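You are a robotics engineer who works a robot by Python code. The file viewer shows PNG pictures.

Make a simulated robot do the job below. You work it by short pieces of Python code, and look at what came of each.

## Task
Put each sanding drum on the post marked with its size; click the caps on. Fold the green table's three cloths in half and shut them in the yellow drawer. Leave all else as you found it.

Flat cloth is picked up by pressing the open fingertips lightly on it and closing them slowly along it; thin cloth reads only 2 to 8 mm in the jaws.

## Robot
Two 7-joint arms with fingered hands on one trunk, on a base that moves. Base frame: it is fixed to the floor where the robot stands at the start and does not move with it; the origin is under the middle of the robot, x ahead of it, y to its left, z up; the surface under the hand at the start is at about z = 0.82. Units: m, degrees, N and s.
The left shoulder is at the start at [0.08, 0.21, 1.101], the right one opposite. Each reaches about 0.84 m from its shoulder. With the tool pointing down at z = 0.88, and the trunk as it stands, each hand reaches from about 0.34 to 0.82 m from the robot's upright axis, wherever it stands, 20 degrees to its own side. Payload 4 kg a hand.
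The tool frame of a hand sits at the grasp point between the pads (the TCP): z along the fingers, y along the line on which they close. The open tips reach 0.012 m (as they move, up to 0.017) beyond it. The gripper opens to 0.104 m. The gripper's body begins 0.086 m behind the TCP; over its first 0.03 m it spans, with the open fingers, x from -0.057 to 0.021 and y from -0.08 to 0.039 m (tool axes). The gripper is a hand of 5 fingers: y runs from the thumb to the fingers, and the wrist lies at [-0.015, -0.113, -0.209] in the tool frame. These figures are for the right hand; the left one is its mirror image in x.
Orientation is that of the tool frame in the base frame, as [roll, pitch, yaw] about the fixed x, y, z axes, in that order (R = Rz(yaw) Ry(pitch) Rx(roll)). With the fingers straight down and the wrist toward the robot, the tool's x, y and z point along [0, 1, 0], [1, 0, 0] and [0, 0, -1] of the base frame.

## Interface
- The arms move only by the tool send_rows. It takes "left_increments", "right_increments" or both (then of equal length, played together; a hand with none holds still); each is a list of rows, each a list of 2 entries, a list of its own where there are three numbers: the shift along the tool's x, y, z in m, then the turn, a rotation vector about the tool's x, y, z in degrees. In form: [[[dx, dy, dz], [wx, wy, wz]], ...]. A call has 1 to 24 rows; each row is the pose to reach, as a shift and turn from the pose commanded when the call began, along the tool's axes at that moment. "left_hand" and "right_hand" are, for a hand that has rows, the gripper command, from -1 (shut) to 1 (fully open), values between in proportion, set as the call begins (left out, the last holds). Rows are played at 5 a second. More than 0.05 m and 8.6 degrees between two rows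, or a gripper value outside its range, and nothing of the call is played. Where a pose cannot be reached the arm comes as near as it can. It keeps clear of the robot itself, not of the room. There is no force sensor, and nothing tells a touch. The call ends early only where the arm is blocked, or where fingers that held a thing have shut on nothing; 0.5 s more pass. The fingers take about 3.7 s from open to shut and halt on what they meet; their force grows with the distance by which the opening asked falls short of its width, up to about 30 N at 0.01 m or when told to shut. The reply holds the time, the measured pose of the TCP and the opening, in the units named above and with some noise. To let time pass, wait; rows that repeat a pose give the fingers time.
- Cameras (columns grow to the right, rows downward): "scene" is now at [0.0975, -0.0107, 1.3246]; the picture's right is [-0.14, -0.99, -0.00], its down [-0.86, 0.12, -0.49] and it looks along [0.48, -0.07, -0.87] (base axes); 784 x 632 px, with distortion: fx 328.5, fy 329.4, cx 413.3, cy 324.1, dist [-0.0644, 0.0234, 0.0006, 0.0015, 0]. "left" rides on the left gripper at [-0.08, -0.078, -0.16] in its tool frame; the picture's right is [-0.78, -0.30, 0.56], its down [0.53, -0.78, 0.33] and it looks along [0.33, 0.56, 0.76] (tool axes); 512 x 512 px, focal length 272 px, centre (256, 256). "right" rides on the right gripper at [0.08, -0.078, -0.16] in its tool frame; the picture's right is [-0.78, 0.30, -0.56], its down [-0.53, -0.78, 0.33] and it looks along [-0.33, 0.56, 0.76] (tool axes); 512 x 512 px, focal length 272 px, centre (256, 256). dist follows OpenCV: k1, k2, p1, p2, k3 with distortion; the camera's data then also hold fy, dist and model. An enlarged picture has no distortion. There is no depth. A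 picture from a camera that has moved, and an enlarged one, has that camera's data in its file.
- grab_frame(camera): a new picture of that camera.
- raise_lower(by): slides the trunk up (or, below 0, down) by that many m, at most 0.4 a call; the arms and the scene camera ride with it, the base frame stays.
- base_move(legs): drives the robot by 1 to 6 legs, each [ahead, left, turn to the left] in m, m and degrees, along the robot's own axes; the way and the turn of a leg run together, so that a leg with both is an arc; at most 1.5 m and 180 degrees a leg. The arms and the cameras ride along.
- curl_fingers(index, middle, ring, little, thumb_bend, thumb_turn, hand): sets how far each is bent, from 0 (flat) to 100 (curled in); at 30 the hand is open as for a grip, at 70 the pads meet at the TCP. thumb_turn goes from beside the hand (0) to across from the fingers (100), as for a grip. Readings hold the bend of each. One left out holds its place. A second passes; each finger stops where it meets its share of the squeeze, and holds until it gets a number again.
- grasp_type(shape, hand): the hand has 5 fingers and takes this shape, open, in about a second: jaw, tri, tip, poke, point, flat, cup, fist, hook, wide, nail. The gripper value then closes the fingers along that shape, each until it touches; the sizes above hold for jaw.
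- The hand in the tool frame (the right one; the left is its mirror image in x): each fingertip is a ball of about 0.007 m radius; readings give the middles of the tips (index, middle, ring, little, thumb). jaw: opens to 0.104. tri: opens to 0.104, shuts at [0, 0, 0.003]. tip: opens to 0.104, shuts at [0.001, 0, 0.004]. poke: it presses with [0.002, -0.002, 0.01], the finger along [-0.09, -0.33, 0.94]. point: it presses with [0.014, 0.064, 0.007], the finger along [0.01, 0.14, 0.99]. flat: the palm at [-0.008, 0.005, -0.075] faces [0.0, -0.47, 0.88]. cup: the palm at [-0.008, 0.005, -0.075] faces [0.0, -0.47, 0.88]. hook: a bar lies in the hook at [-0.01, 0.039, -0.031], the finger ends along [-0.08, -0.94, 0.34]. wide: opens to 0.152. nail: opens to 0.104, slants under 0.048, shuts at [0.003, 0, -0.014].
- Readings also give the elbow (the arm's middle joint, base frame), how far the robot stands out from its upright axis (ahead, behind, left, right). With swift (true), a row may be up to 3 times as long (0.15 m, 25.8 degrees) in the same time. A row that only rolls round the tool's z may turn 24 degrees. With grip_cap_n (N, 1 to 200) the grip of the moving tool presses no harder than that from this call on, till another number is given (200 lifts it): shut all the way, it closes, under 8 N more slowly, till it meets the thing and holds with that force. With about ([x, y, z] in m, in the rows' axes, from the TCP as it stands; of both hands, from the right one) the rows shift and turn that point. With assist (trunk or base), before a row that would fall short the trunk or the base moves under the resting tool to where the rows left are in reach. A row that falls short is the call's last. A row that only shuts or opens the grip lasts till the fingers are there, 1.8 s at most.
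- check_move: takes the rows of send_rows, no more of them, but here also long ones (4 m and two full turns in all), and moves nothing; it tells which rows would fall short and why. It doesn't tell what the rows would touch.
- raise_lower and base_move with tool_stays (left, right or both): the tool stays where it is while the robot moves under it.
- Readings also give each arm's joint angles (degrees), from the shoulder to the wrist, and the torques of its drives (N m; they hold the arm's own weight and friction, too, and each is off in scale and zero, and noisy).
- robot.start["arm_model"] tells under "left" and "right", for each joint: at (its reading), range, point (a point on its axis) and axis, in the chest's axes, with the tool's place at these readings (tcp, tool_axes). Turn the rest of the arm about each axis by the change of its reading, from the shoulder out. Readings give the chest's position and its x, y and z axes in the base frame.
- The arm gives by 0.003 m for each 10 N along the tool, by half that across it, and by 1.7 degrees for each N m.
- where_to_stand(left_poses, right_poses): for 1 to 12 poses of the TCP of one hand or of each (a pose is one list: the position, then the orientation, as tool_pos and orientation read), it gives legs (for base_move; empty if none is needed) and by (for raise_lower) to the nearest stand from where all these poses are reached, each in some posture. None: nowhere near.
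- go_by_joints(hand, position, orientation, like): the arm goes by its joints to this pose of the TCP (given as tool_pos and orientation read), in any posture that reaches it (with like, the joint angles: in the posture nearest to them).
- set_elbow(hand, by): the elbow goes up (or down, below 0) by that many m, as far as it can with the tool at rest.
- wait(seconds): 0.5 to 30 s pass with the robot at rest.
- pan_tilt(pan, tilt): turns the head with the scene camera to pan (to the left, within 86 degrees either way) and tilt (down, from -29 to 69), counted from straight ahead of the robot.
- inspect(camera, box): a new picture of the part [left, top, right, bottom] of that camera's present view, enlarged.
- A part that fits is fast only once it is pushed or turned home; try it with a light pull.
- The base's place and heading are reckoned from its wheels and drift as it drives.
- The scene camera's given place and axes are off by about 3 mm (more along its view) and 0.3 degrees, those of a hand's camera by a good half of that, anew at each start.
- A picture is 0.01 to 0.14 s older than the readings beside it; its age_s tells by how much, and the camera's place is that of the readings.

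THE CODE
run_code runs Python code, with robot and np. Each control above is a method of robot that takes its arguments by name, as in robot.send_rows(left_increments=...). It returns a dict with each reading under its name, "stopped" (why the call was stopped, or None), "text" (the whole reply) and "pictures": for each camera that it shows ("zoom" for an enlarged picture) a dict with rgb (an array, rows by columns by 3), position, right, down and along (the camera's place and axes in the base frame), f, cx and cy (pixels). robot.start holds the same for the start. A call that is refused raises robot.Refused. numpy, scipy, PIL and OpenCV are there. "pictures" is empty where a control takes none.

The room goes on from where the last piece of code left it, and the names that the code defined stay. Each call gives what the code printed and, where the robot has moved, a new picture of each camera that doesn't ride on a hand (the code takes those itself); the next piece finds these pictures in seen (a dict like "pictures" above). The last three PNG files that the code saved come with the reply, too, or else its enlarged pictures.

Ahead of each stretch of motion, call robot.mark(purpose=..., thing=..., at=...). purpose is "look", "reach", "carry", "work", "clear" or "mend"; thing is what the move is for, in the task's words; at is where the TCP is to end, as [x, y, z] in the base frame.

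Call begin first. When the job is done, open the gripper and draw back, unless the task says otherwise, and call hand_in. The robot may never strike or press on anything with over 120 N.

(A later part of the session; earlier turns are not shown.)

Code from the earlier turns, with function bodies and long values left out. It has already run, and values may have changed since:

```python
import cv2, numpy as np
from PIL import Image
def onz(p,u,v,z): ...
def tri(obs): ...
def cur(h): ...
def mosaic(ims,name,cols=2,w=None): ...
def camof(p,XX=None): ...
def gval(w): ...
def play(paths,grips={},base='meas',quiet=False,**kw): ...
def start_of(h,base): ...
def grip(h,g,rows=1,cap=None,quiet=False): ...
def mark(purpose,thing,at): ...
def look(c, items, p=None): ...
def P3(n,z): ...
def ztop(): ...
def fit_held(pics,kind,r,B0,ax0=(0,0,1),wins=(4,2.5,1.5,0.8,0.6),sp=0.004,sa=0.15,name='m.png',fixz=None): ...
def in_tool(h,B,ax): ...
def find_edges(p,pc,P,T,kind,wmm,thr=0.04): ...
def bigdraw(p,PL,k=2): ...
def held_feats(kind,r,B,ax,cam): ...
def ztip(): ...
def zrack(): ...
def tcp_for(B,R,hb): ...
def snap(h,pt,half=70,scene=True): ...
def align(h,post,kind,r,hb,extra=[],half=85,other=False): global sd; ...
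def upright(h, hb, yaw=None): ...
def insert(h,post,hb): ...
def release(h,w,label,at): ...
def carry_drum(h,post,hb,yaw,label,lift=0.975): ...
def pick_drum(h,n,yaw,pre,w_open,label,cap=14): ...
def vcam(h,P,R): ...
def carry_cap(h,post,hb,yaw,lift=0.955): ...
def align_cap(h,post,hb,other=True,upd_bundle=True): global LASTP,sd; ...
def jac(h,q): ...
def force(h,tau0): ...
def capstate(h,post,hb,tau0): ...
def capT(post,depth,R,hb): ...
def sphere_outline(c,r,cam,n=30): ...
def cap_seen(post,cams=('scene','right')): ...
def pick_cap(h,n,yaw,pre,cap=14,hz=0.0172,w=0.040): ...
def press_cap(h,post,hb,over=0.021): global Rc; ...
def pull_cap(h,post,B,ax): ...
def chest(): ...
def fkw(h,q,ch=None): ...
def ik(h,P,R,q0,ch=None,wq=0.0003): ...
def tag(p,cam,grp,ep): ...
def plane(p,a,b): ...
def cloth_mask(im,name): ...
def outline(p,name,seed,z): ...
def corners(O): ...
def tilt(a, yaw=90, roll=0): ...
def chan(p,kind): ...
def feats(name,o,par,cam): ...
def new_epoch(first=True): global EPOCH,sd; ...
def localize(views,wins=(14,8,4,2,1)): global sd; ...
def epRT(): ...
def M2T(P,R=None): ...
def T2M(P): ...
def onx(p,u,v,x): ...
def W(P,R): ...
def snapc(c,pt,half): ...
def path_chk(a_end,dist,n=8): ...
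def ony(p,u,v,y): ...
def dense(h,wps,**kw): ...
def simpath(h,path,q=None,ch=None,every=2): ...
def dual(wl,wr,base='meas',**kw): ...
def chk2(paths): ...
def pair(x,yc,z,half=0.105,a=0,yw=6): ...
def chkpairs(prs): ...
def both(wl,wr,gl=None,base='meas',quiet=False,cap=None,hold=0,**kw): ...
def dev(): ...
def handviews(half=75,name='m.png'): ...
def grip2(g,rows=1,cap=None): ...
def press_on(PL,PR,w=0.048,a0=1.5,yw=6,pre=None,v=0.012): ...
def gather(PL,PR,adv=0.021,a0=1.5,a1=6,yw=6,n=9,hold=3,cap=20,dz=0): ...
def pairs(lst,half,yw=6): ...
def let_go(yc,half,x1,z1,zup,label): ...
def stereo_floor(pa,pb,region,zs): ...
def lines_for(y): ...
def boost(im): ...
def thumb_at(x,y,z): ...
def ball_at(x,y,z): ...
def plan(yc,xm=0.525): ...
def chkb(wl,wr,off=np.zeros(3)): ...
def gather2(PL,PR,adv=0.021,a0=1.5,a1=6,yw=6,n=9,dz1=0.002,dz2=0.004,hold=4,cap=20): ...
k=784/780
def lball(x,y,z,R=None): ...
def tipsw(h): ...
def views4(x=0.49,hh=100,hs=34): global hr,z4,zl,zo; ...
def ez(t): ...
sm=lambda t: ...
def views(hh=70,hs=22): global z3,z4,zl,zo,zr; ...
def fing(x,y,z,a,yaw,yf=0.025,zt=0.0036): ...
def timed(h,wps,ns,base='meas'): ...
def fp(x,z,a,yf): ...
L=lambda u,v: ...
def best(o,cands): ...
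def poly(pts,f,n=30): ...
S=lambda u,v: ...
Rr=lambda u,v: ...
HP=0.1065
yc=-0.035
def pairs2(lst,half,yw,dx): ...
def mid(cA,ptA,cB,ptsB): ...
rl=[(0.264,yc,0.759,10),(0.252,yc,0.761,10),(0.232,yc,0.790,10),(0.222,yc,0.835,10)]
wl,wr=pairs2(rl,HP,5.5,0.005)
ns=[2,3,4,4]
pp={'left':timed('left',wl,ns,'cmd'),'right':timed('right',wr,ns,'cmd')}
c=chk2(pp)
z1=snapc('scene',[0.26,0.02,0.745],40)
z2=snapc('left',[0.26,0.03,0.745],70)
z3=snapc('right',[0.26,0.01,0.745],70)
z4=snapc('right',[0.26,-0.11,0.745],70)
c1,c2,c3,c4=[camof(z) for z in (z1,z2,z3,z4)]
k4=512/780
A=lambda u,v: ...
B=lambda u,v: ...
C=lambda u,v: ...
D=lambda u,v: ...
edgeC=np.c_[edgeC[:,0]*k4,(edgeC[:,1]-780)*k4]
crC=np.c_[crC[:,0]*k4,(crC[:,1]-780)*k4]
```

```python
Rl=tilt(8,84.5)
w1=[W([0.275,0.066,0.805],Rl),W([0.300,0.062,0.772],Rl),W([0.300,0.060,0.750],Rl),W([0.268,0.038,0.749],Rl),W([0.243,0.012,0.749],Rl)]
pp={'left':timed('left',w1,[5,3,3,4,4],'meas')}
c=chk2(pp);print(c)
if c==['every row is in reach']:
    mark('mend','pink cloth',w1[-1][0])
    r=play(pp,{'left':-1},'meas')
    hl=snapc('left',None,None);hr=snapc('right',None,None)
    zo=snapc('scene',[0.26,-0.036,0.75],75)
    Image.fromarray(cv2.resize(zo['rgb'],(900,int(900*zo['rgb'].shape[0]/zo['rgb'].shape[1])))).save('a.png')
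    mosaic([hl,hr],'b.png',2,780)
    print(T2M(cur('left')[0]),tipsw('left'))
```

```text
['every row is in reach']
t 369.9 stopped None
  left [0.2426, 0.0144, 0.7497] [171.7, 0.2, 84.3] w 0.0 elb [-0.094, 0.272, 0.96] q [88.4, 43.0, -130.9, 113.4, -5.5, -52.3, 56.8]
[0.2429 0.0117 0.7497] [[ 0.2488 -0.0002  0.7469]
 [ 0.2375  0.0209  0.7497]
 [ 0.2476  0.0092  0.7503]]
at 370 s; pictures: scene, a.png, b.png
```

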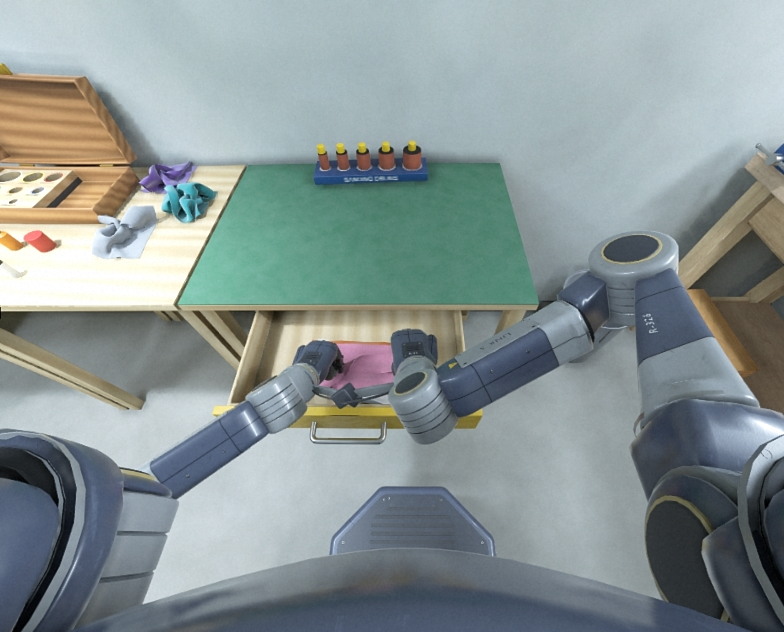

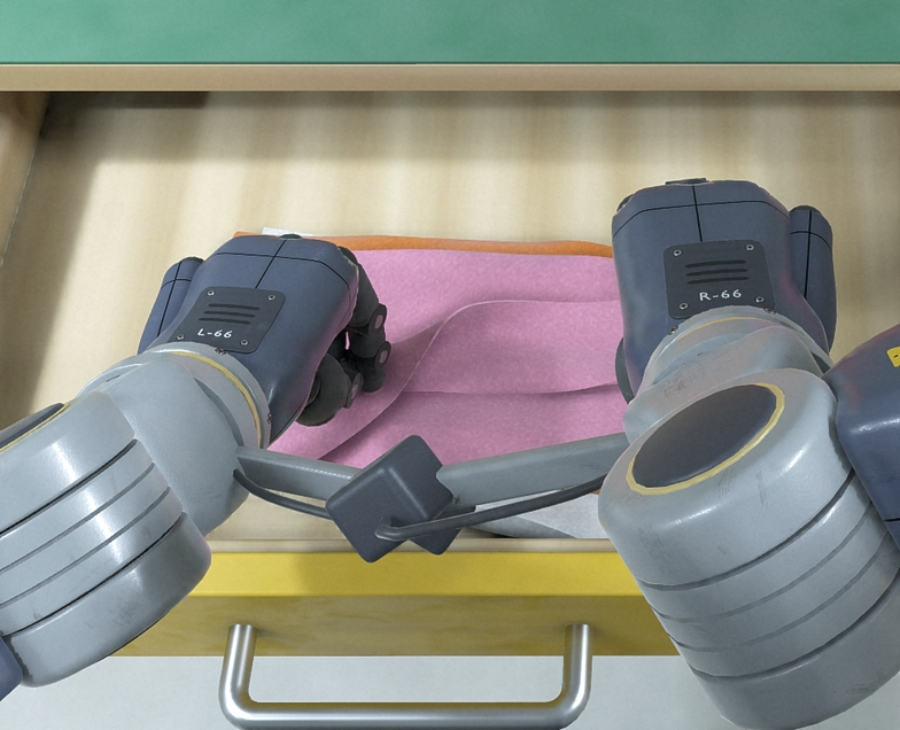

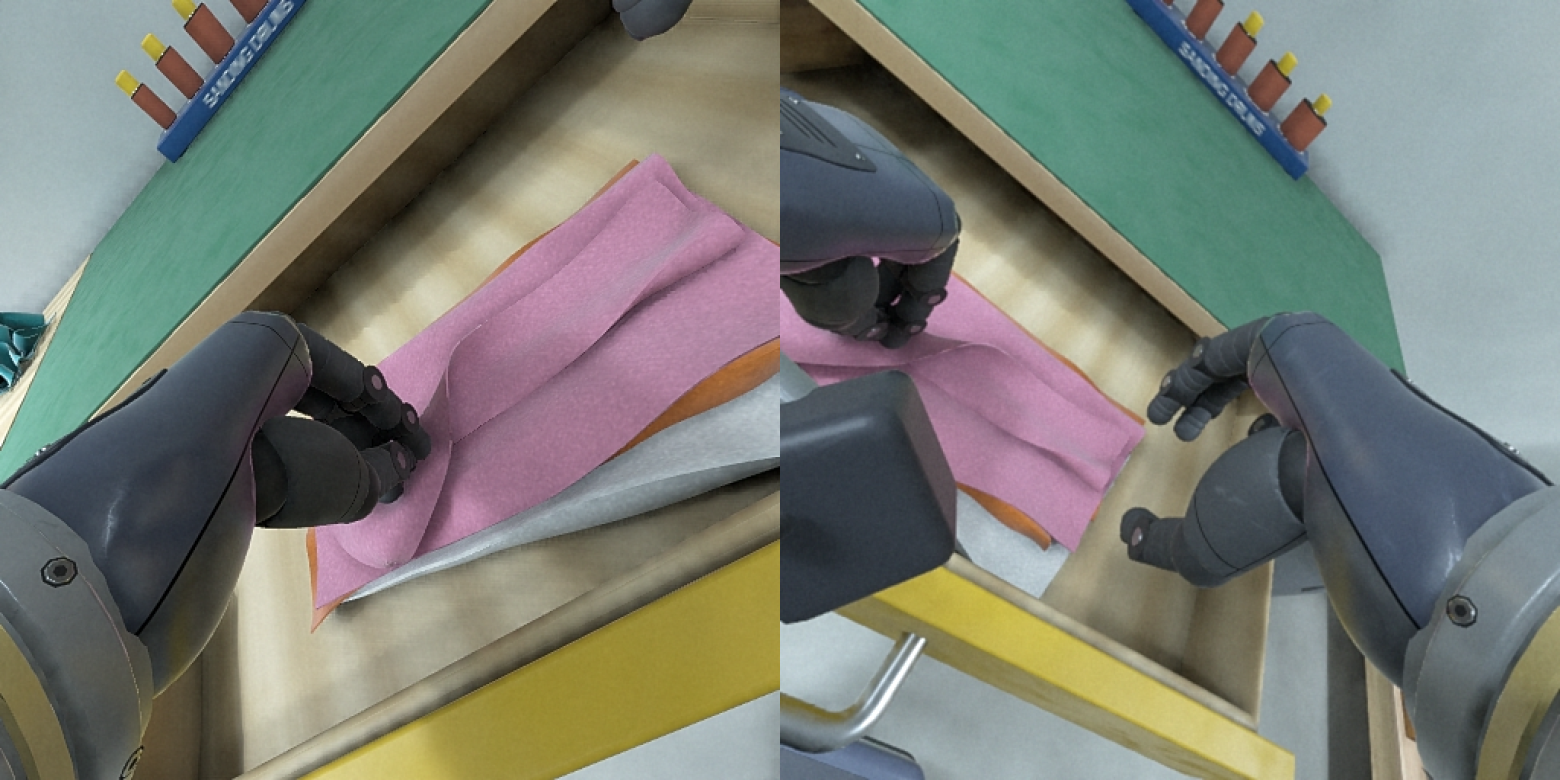

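```python
z1=snapc('scene',[0.26,-0.03,0.745],40);z2=snapc('left',[0.265,-0.04,0.745],80);z3=snapc('right',[0.26,-0.03,0.745],70);z4=snapc('left',[0.22,0.05,0.74],70)
mosaic([z1,z2,z3,z4],'m.png',2,780)
```

```text
at 370 s; pictures: m.png
```

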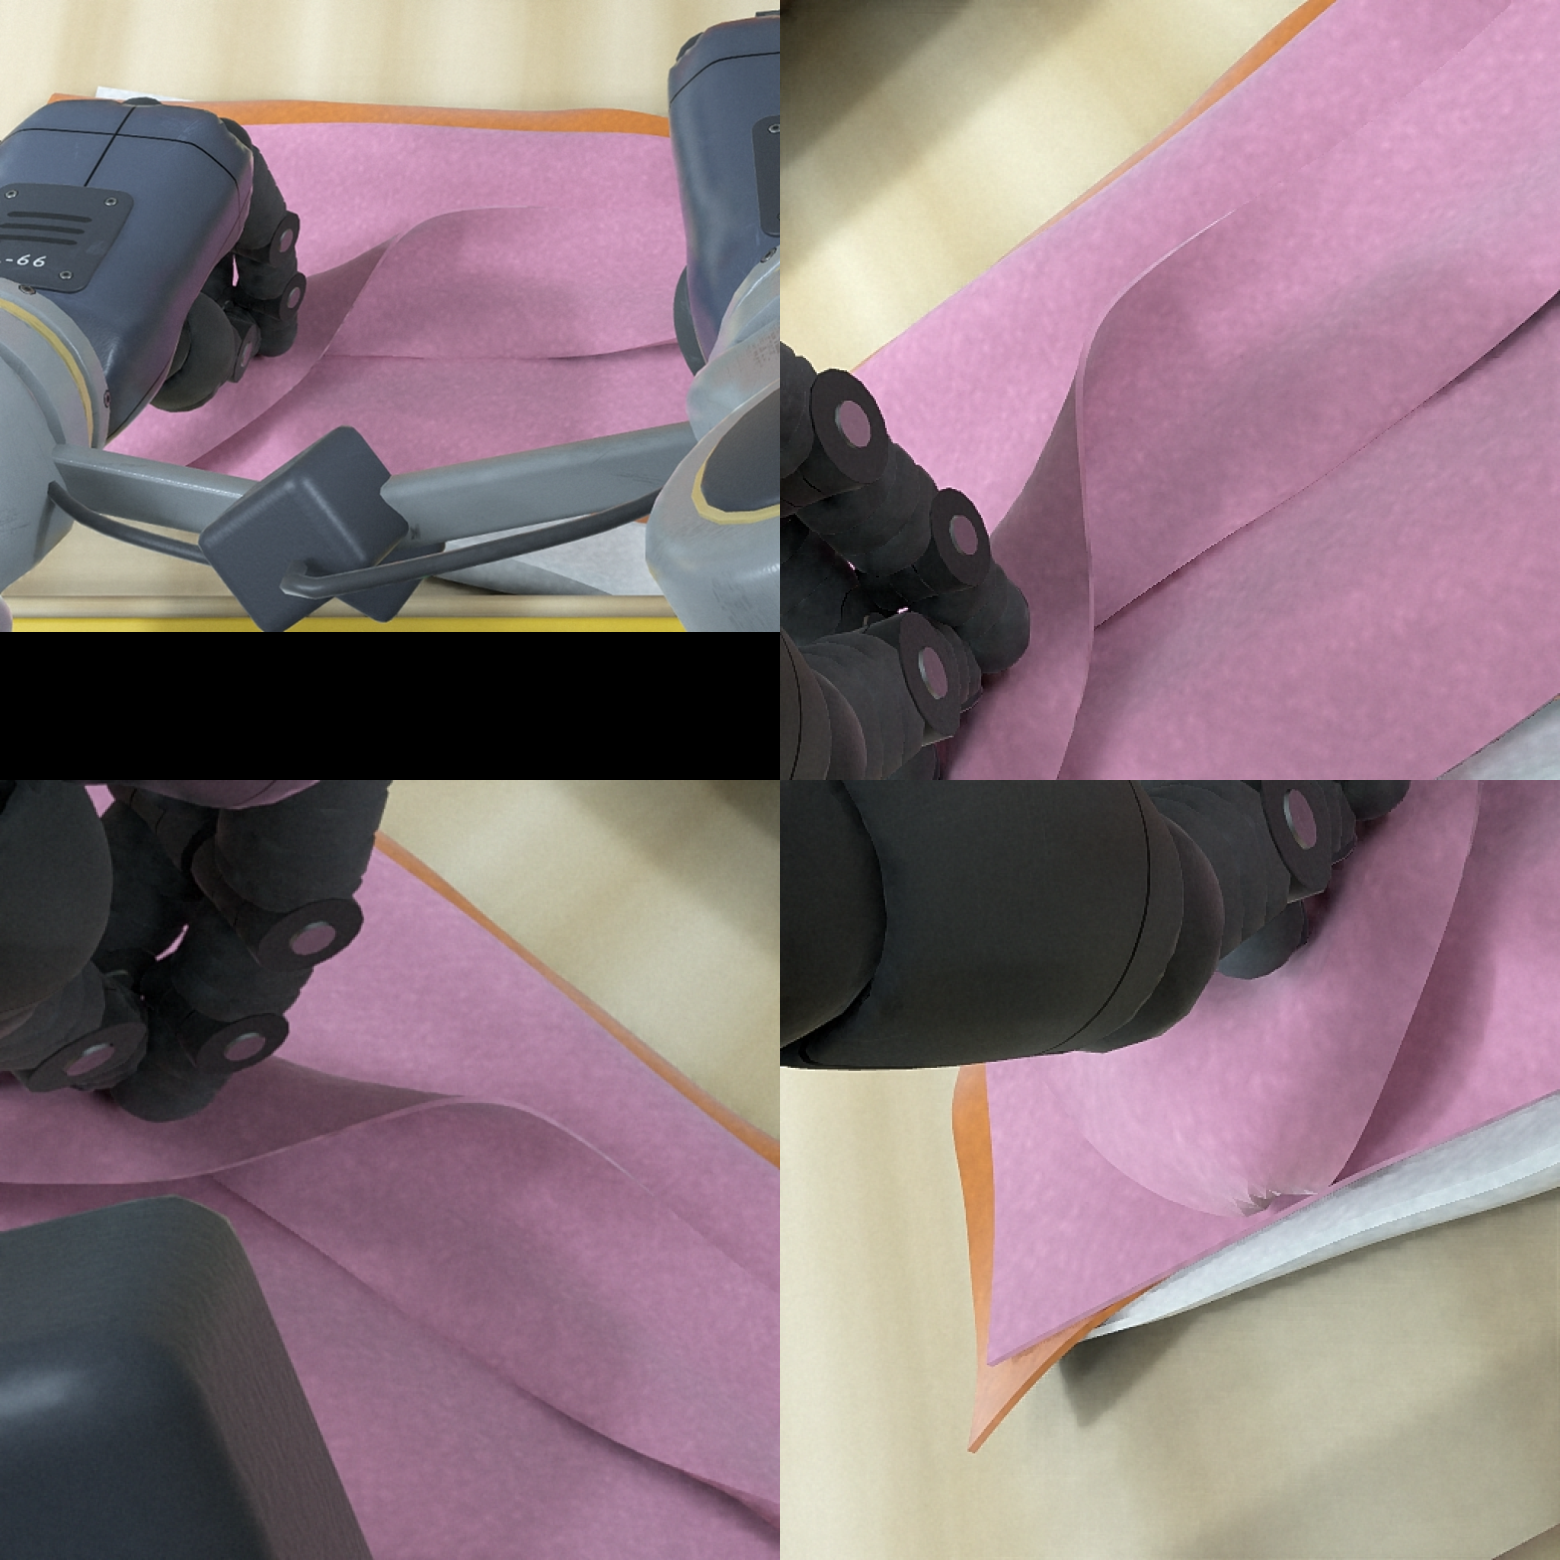

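```python
c1,c2,c3,c4=[camof(z) for z in (z1,z2,z3,z4)]
edgeC=np.array([(100,1183),(210,1172),(330,1135),(420,1102),(470,1098),(530,1110),(600,1150),(660,1200),(770,1280)],float);edgeC=np.c_[edgeC[:,0]*k4,(edgeC[:,1]-780)*k4]
for p in [(290,388),(328,345),(355,300),(385,252),(410,227),(450,212),(520,207)]:
    print(p,mid(c1,(p[0]*k,p[1]*k),c3,edgeC))
print('base',onz(*A(300,277),0.737),onz(*A(385,243),0.737),'L tip',onz(*D(1260,1212),0.735),onz(*D(1085,1135),0.735))
w2=[W([0.262,0.006,0.772],Rl),W([0.303,-0.004,0.768],Rl),W([0.306,-0.010,0.749],Rl),W([0.270,-0.028,0.748],Rl),W([0.236,-0.045,0.748],Rl)]
w2r=[W([0.24,-0.29,0.89],tilt(10,95.5))]
pp={'left':timed('left',w2,[3,3,3,4,4],'meas'),'right':timed('right',w2r,[9],'meas')}
print(chk2(pp))
for a,yw in [(10,45),(20,45),(20,30),(30,30),(10,70),(0,84)]:
    poses=[W([0.15,-0.02,0.85],tilt(10,70)),W([0.07,0.0,0.82],tilt(a,yw)),W([0.07,-0.01,0.755],tilt(a,yw)),W([0.2,-0.01,0.755],tilt(25,60)),W([0.33,-0.01,0.755],tilt(35,75))]
    print(a,yw,chk2({'left':poses}))
```

```text
(290, 388) (array([ 0.2351, -0.0027,  0.7375]), 0.00012564348717337411)
(328, 345) (array([ 0.2445, -0.0139,  0.746 ]), 7.259685214339821e-05)
(355, 300) (array([ 0.2582, -0.02  ,  0.7465]), 1.222009794379324e-05)
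(385, 252) (array([ 0.2699, -0.0284,  0.7533]), 2.3624209277780435e-05)
(410, 227) (array([ 0.283 , -0.0328,  0.7437]), 7.214310694398686e-05)
(450, 212) (array([ 0.2886, -0.0439,  0.7424]), 9.730393960474278e-05)
(520, 207) (array([ 0.294 , -0.0631,  0.7355]), 7.936593371954755e-05)
base [ 0.2702 -0.0014  0.737 ] [ 0.2813 -0.0248  0.737 ] L tip [0.2105 0.0411 0.735 ] [0.2331 0.0643 0.735 ]
Traceback (most recent call last):
  File "code199", line 9, in <module>
    print(chk2(pp))
          ~~~~^^^^
  File "code83", line 10, in chk2
    return [l for l in robot.check_move(**a)['text'].split('\n') if 'fingertips' not in l]
                       ~~~~~~~~~~~~~~~~^^^^^
Refused: give rows for one hand, or as many for the one as for the other
at 370 s; pictures: none, as the robot has not moved
```

```python
def pad(pp):
    n=max(len(p) for p in pp.values());return {h:p+[p[-1]]*(n-len(p)) for h,p in pp.items()}
w2=[W([0.262,0.008,0.772],Rl),W([0.298,0.002,0.768],Rl),W([0.302,-0.006,0.749],Rl),W([0.268,-0.026,0.748],Rl),W([0.236,-0.045,0.748],Rl)]
pp=pad({'left':timed('left',w2,[3,3,3,4,4],'meas'),'right':timed('right',w2r,[9],'meas')})
print(chk2(pp))
for a,yw in [(10,45),(20,45),(20,30),(30,30),(10,70),(0,84)]:
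    poses=[W([0.2,0.03,0.85],tilt(10,70)),W([0.07,0.03,0.82],tilt(a,yw)),W([0.07,0.01,0.755],tilt(a,yw)),W([0.2,0.01,0.755],tilt(25,60)),W([0.33,0.01,0.755],tilt(35,75))]
    print(a,yw,chk2({'left':poses}))
```

```text
['every row is in reach']
10 45 ['left hand would fall short: row 2, 3, 4 (row 2: joint 1, 3 at its end (1 is at the shoulder); short by 0.024 m and 4.0 degrees; another posture of the arm reaches the last pose; with assist the robot looks for a place from which the rows are in reach)']
20 45 ['left hand would fall short: row 2, 3, 4 (row 2: joint 1, 3 at its end (1 is at the shoulder); short by 0.054 m and 11.0 degrees; another posture of the arm reaches the last pose; with assist the robot looks for a place from which the rows are in reach)']
20 30 ['left hand would fall short: row 2, 3, 4 (row 2: joint 1, 3 at its end (1 is at the shoulder); short by 0.01 m and 3.0 degrees; another posture of the arm reaches the last pose; with assist the robot looks for a place from which the rows are in reach)']
30 30 ['left hand would fall short: row 2, 3, 4, 5 (row 2: joint 1, 3 at its end (1 is at the shoulder); short by 0.046 m and 14.0 degrees; another posture of the arm reaches the last pose; with assist the robot looks for a place from which the rows are in reach)']
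10 70 ['left hand would fall short: row 2, 3, 4 (row 2: joint 1, 3 at its end (1 is at the shoulder); short by 0.061 m and 0.0 degrees; another posture of the arm reaches the last pose; with assist the robot looks for a place from which the rows are in reach)']
0 84 ['left hand would fall short: row 2, 3, 4 (row 2: joint 1, 3 at its end (1 is at the shoulder); short by 0.046 m and 6.0 degrees; another posture of the arm reaches the last pose; with assist the robot looks for a place from which the rows are in reach)']
at 370 s; pictures: scene
```

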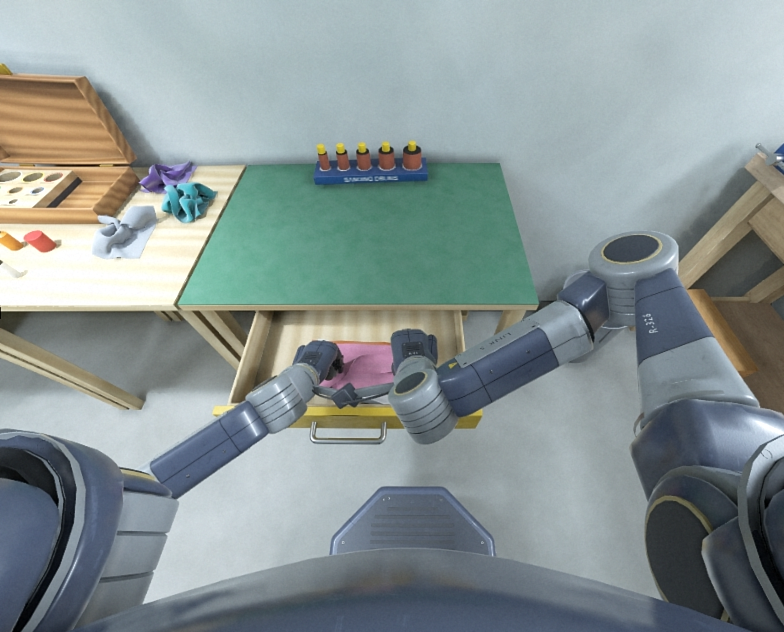

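```python
mark('mend','pink cloth',w2[-1][0])
r=play(pp,{},'cmd')
def look3():
    global z1,z2,z3,z4
    z1=snapc('scene',[0.26,-0.036,0.745],62);z2=snapc('left',None,None);z3=snapc('right',[0.26,-0.06,0.745],90);z4=snapc('left',[0.26,-0.11,0.74],90)
    mosaic([z1,z2,z3,z4],'m.png',2,780)
look3()
print(T2M(cur('left')[0]),tipsw('left'))
```

```text
t 374.5 stopped None
  left [0.2357, -0.0422, 0.7484] [171.7, 0.2, 84.3] w 0.0 elb [-0.069, 0.241, 0.933] q [80.1, 35.2, -130.7, 112.3, -12.5, -60.9, 61.0]
  right [0.2365, -0.2873, 0.8899] [169.8, -0.1, 95.1] w 0.0421 elb [0.108, -0.587, 1.204] q [45.1, 94.4, -122.4, 132.4, 18.6, -69.0, 107.3]
[ 0.2363 -0.045   0.7484] [[ 0.2418 -0.0565  0.7449]
 [ 0.2308 -0.0346  0.7492]
 [ 0.2402 -0.046   0.7524]]
at 375 s; pictures: scene, m.png
```

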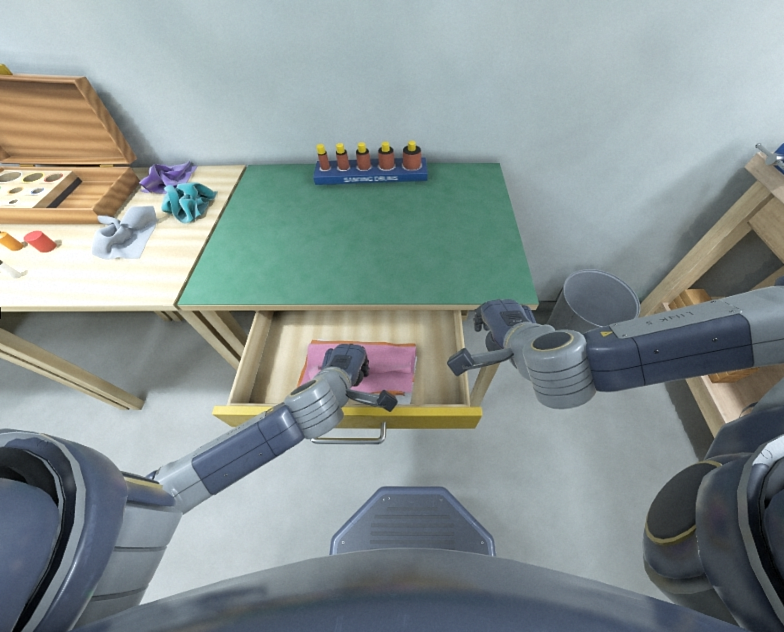

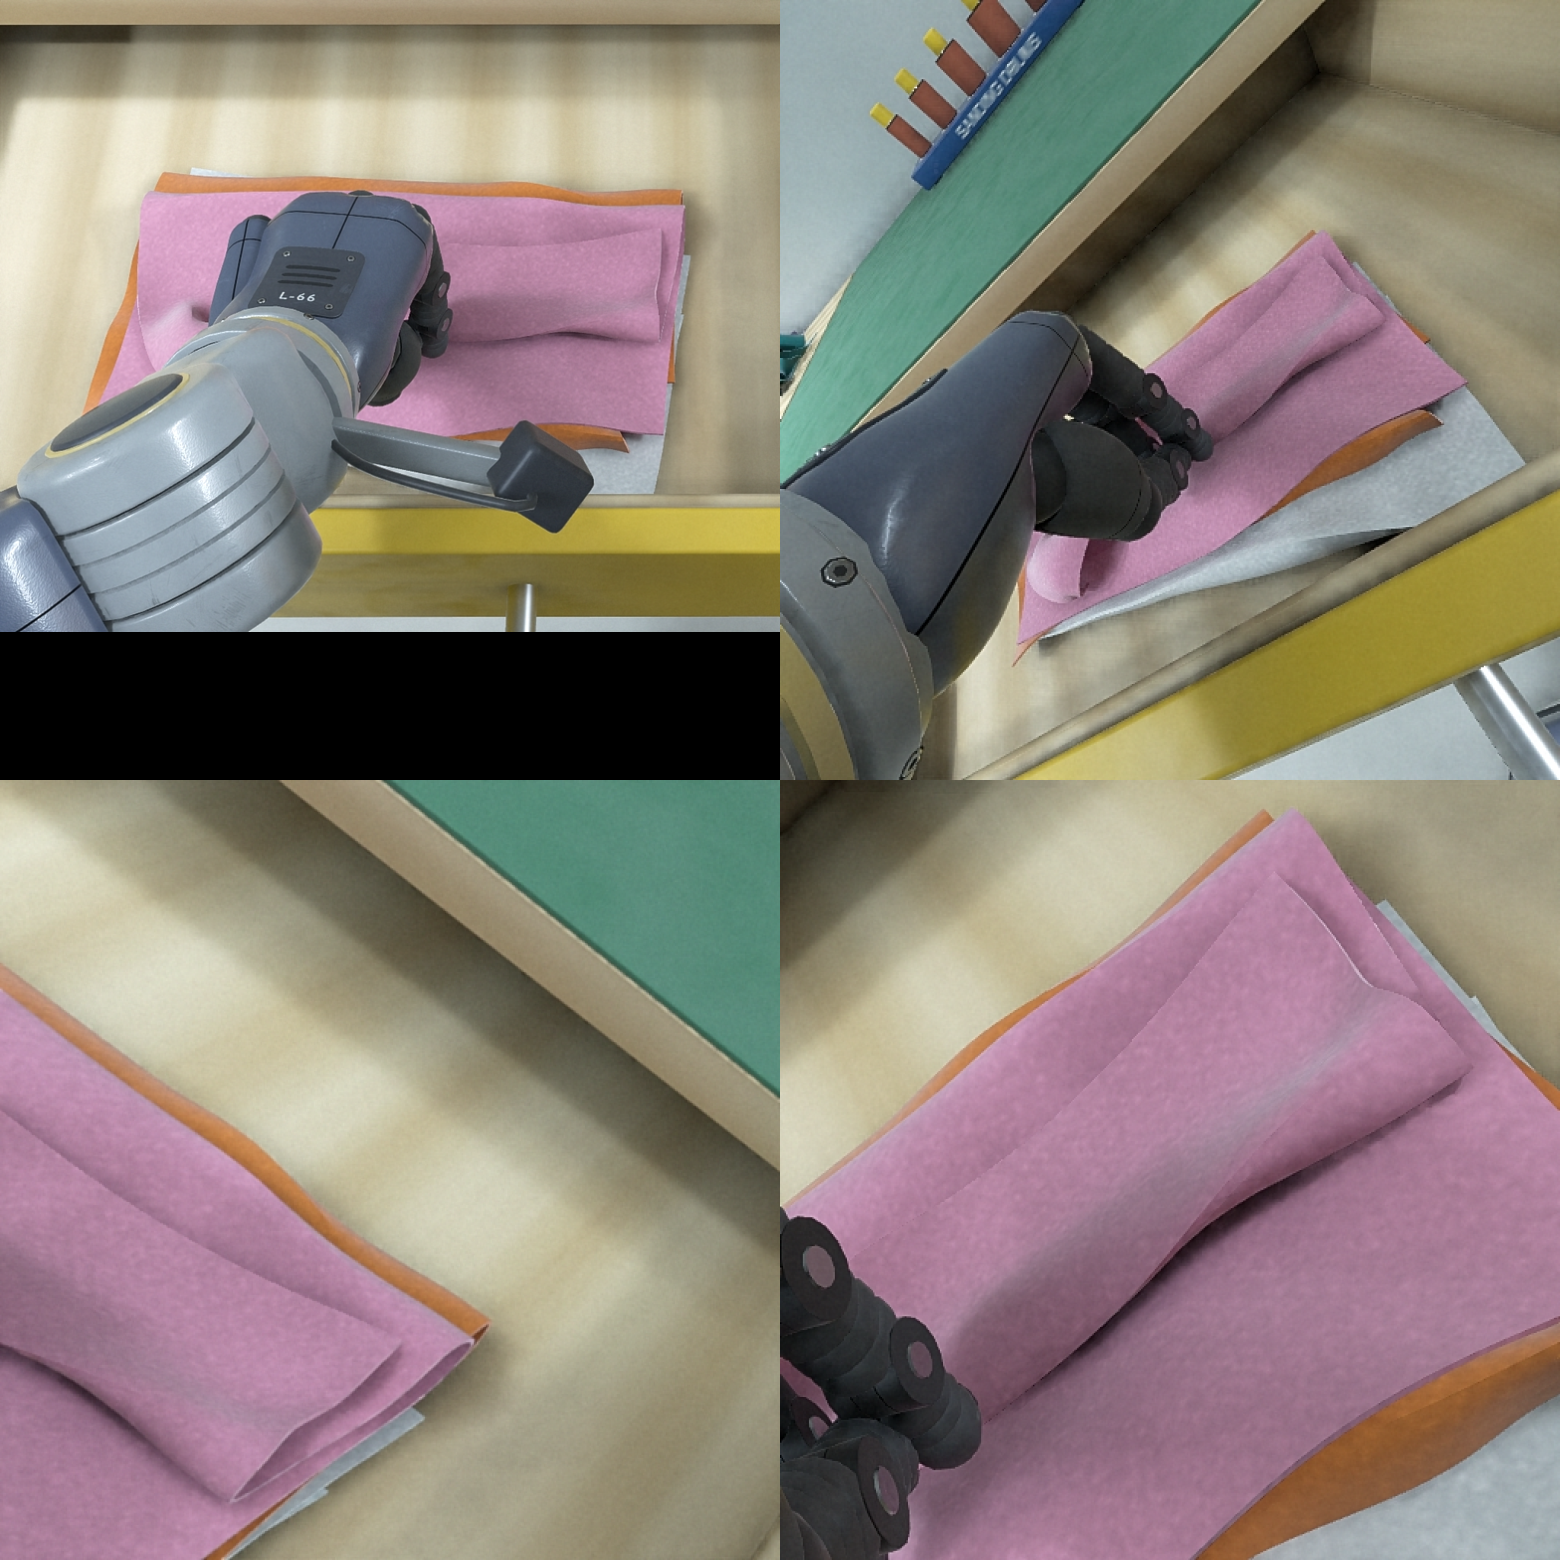

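```python
w3=[W([0.245,-0.035,0.782],Rl),W([0.296,0.064,0.785],Rl)]
pp={'left':timed('left',w3,[3,6],'cmd')}
mark('mend','pink cloth',w3[-1][0])
r=play(pp,{},'cmd')
z1=snapc('scene',[0.26,0.02,0.745],45);z2=snapc('left',None,None);z3=snapc('left',[0.25,0.04,0.745],90);z4=snapc('right',None,None)
mosaic([z1,z2,z3,z4],'m.png',2,780)
```

```text
t 376.8 stopped None
  left [0.2958, 0.0676, 0.7851] [171.7, 0.1, 84.2] w 0.0008 elb [-0.07, 0.297, 0.99] q [82.3, 51.4, -114.5, 110.1, 14.5, -48.9, 46.3]
at 377 s; pictures: scene, m.png
```

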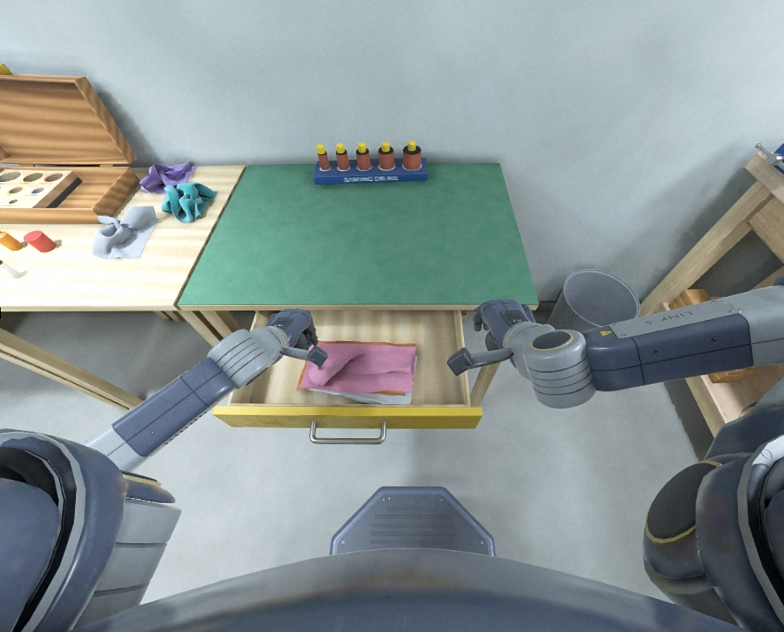

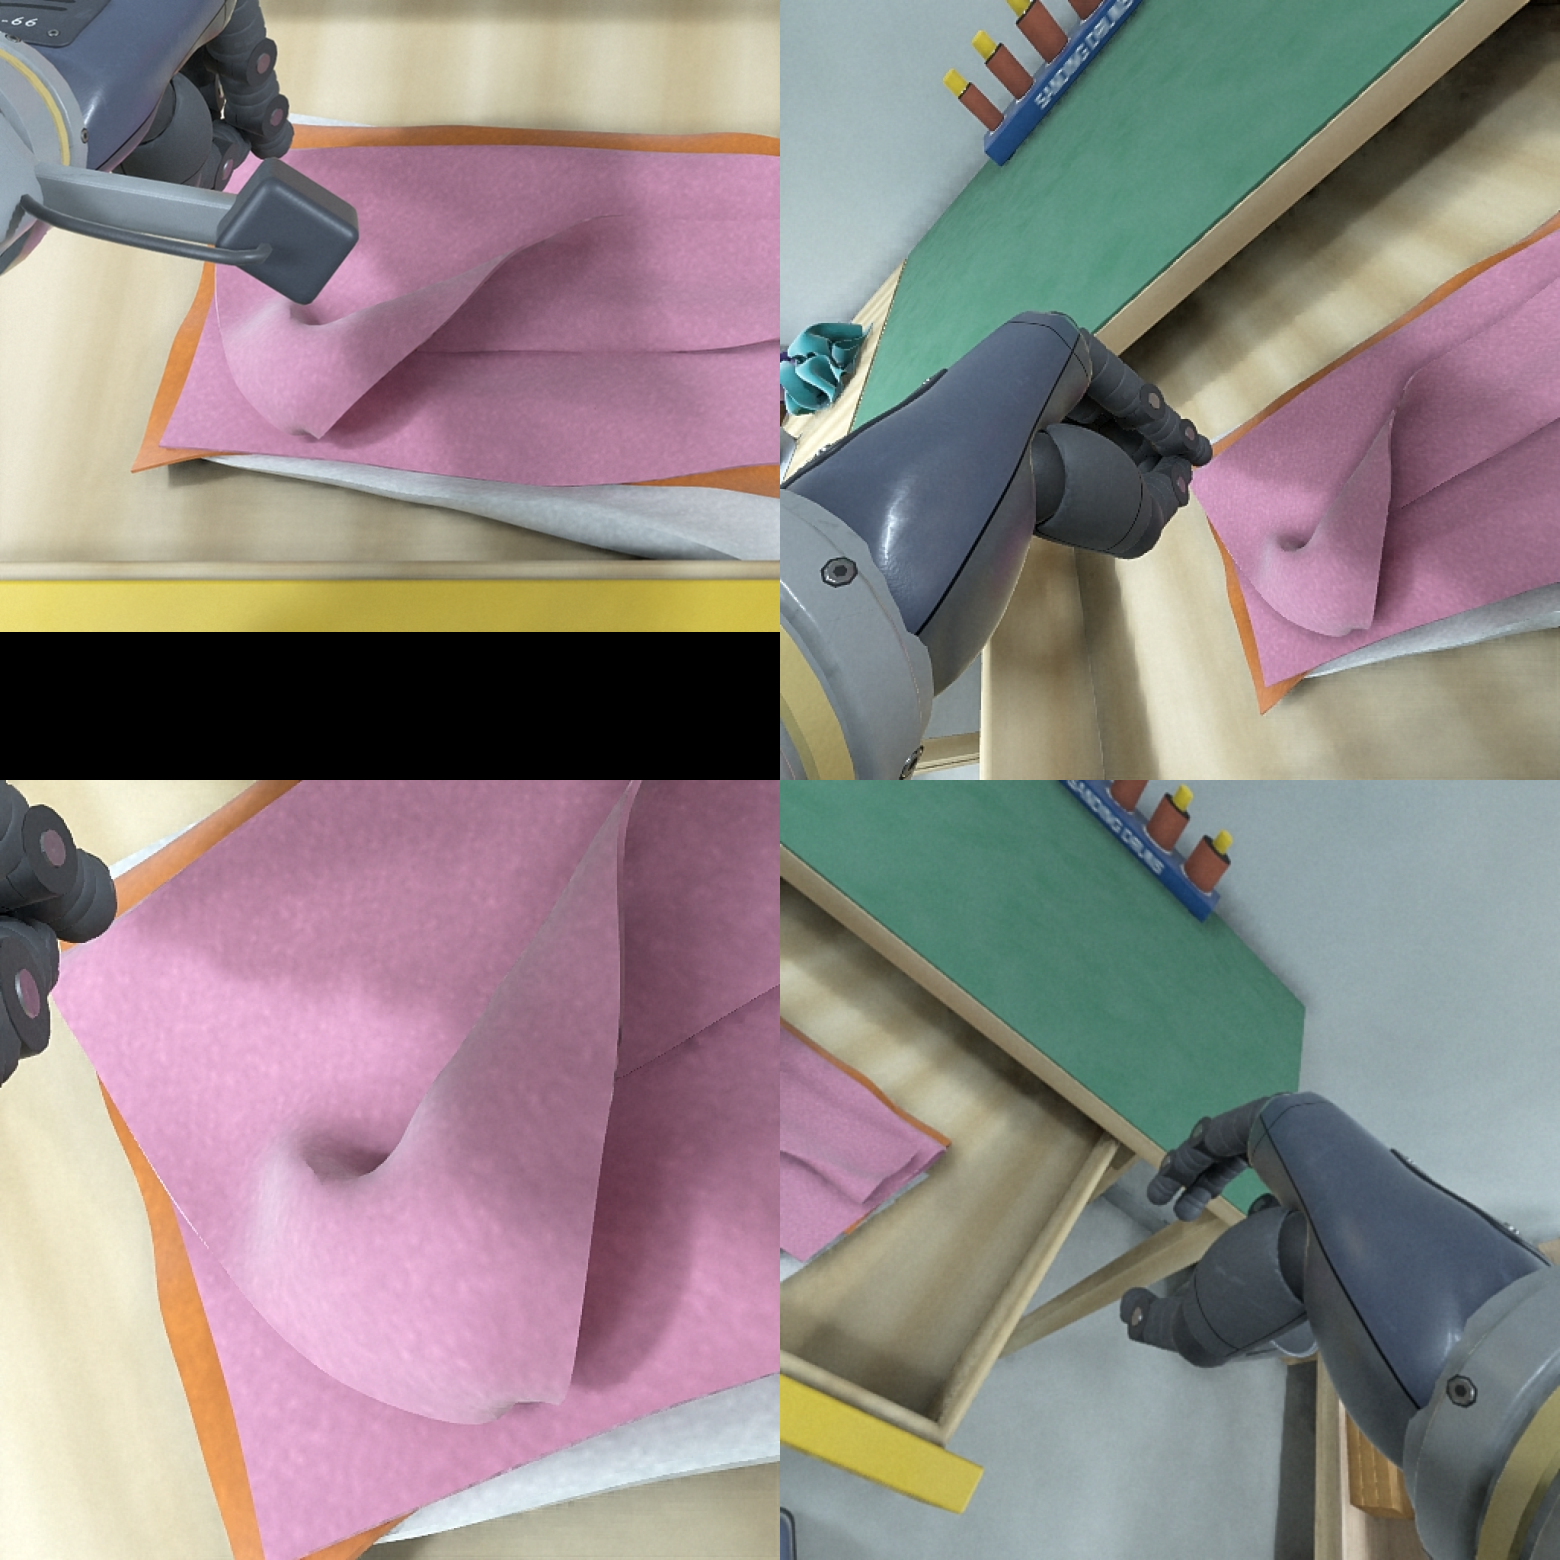

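```python
c1,c2,c3,c4=[camof(z) for z in (z1,z2,z3,z4)]
edgeB=np.array([(1369,629),(1378,570),(1387,510),(1391,470),(1392,420),(1402,395),(1415,372),(1440,355),(1500,315),(1558,272)],float);edgeB=np.c_[(edgeB[:,0]-780)*k4,edgeB[:,1]*k4]
for p in [(320,438),(370,390),(420,345),(460,305),(485,280),(510,254),(560,230),(610,217),(700,220),(770,220)]:
    print(p,mid(c1,(p[0]*k,p[1]*k),c2,edgeB))
print('outline',[np.round(onz(*A(*p),0.742),3) for p in [(312,322),(345,315),(420,285),(500,258)]])
print('outline L cam',[np.round(onz(*C(*p),0.742),3) for p in [(350,1175),(410,1125),(480,1020),(550,910),(620,810)]])
print(tipsw('left'),T2M(cur('left')[0]))
```

```text
(320, 438) (array([0.2145, 0.0374, 0.7384]), 0.0006661642177671654)
(370, 390) (array([0.2265, 0.0223, 0.7476]), 0.00018753899510821827)
(420, 345) (array([0.2408, 0.0079, 0.7501]), 0.00020157155049581993)
(460, 305) (array([ 0.2528, -0.0043,  0.7547]), 9.021845050697046e-05)
(485, 280) (array([ 0.2615, -0.0113,  0.7551]), 0.00013826701695406846)
(510, 254) (array([ 0.2706, -0.0184,  0.7557]), 0.0001868127012989095)
(560, 230) (array([ 0.2846, -0.0316,  0.7454]), 1.6419523819387415e-05)
(610, 217) (array([ 0.2995, -0.0446,  0.7268]), 4.248772054269983e-05)
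(700, 220) (array([ 0.351 , -0.0633,  0.6297]), 4.8724233586620366e-05)
(770, 220) (array([ 0.4004, -0.0825,  0.5382]), 1.6311065978919716e-05)
outline [array([0.253, 0.046, 0.742]), array([0.255, 0.035, 0.742]), array([0.266, 0.013, 0.742]), array([ 0.276, -0.012,  0.742])]
outline L cam [array([0.253, 0.047, 0.742]), array([0.254, 0.035, 0.742]), array([0.263, 0.017, 0.742]), array([ 0.271, -0.002,  0.742]), array([ 0.279, -0.02 ,  0.742])]
[[0.2994 0.0548 0.7819]
 [0.2981 0.0771 0.7818]
 [0.2946 0.0659 0.7866]] [0.2958 0.0652 0.7851]
at 377 s; pictures: none, as the robot has not moved
```

```python
w4=[W([0.282,0.045,0.756],Rl),W([0.275,0.036,0.7445],Rl),W([0.259,0.008,0.744],Rl),W([0.248,-0.028,0.744],Rl),W([0.245,-0.058,0.744],Rl)]
pp={'left':timed('left',w4,[3,2,4,4,4],'cmd')}
c=chk2(pp);print(c)
if c==['every row is in reach']:
    mark('mend','pink cloth',w4[-1][0])
    r=play(pp,{},'cmd')
    z1=snapc('scene',[0.26,-0.036,0.745],62);z2=snapc('left',None,None);z3=snapc('right',[0.26,-0.11,0.745],90);z4=snapc('left',[0.26,-0.11,0.74],90)
    mosaic([z1,z2,z3,z4],'m.png',2,780)
    print(T2M(cur('left')[0]),tipsw('left'))
```

```text
['every row is in reach']
t 380.6 stopped None
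  left [0.2447, -0.0556, 0.7445] [171.7, 0.2, 84.3] w 0.0005 elb [-0.081, 0.212, 0.912] q [82.5, 28.4, -129.1, 109.7, -13.7, -60.4, 54.5]
[ 0.2454 -0.0583  0.7445] [[ 0.2431 -0.0665  0.7417]
 [ 0.2431 -0.0463  0.7424]
 [ 0.2394 -0.0566  0.7437]]
at 381 s; pictures: scene, m.png
```

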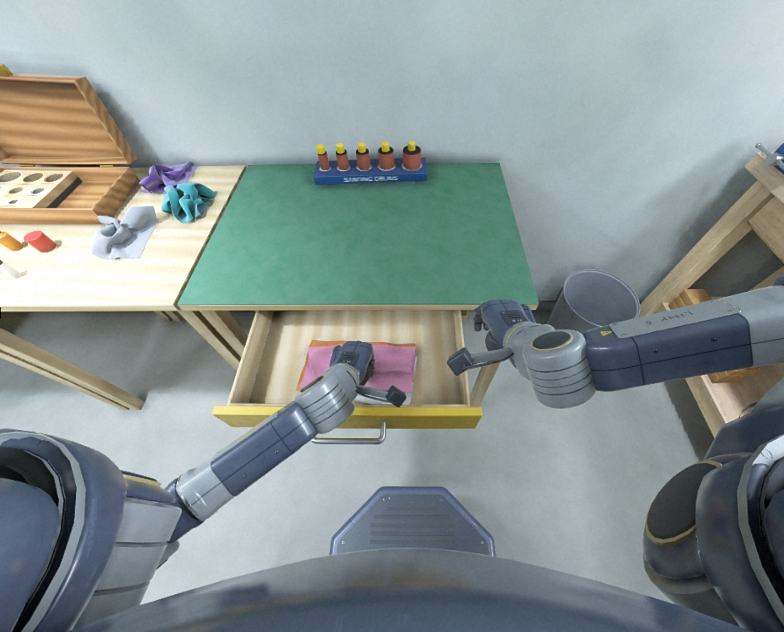

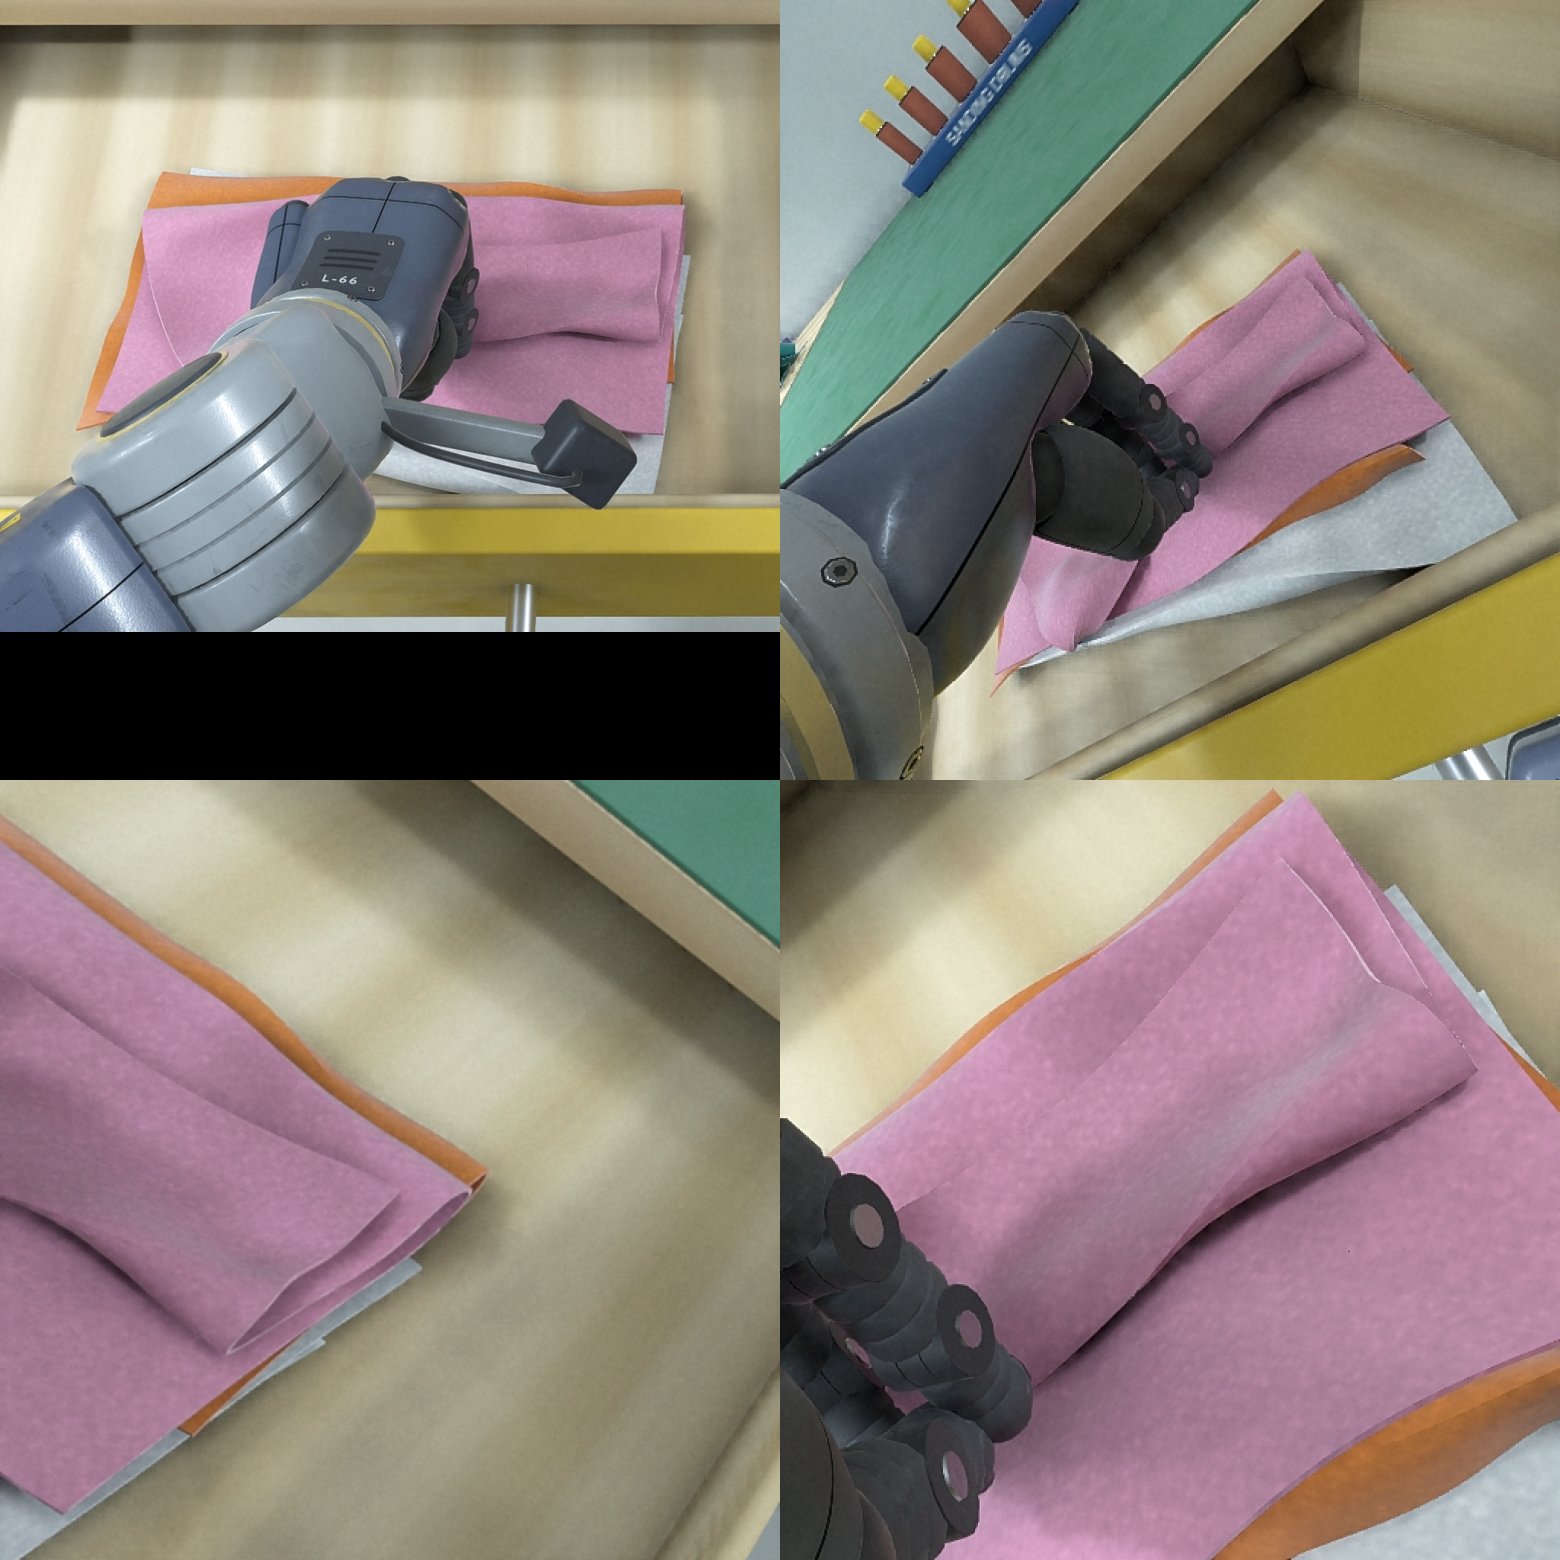

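```python
w5=[W([0.246,-0.054,0.785],Rl),W([0.262,0.075,0.815],Rl)]
pp={'left':timed('left',w5,[3,6],'cmd')}
mark('mend','pink cloth',w5[-1][0])
r=play(pp,{'left':gval(0.04)},'cmd')
z1=snapc('scene',[0.26,0.0,0.745],50);z2=snapc('left',None,None);z3=snapc('left',[0.25,0.03,0.745],90);z4=snapc('right',[0.26,-0.11,0.745],90)
mosaic([z1,z2,z3,z4],'m.png',2,780)
```

```text
t 383.0 stopped None
  left [0.2619, 0.079, 0.8153] [171.7, 0.1, 84.2] w 0.0382 elb [-0.116, 0.294, 0.988] q [93.2, 50.9, -115.9, 119.4, 17.8, -52.6, 38.8]
at 383 s; pictures: scene, m.png
```

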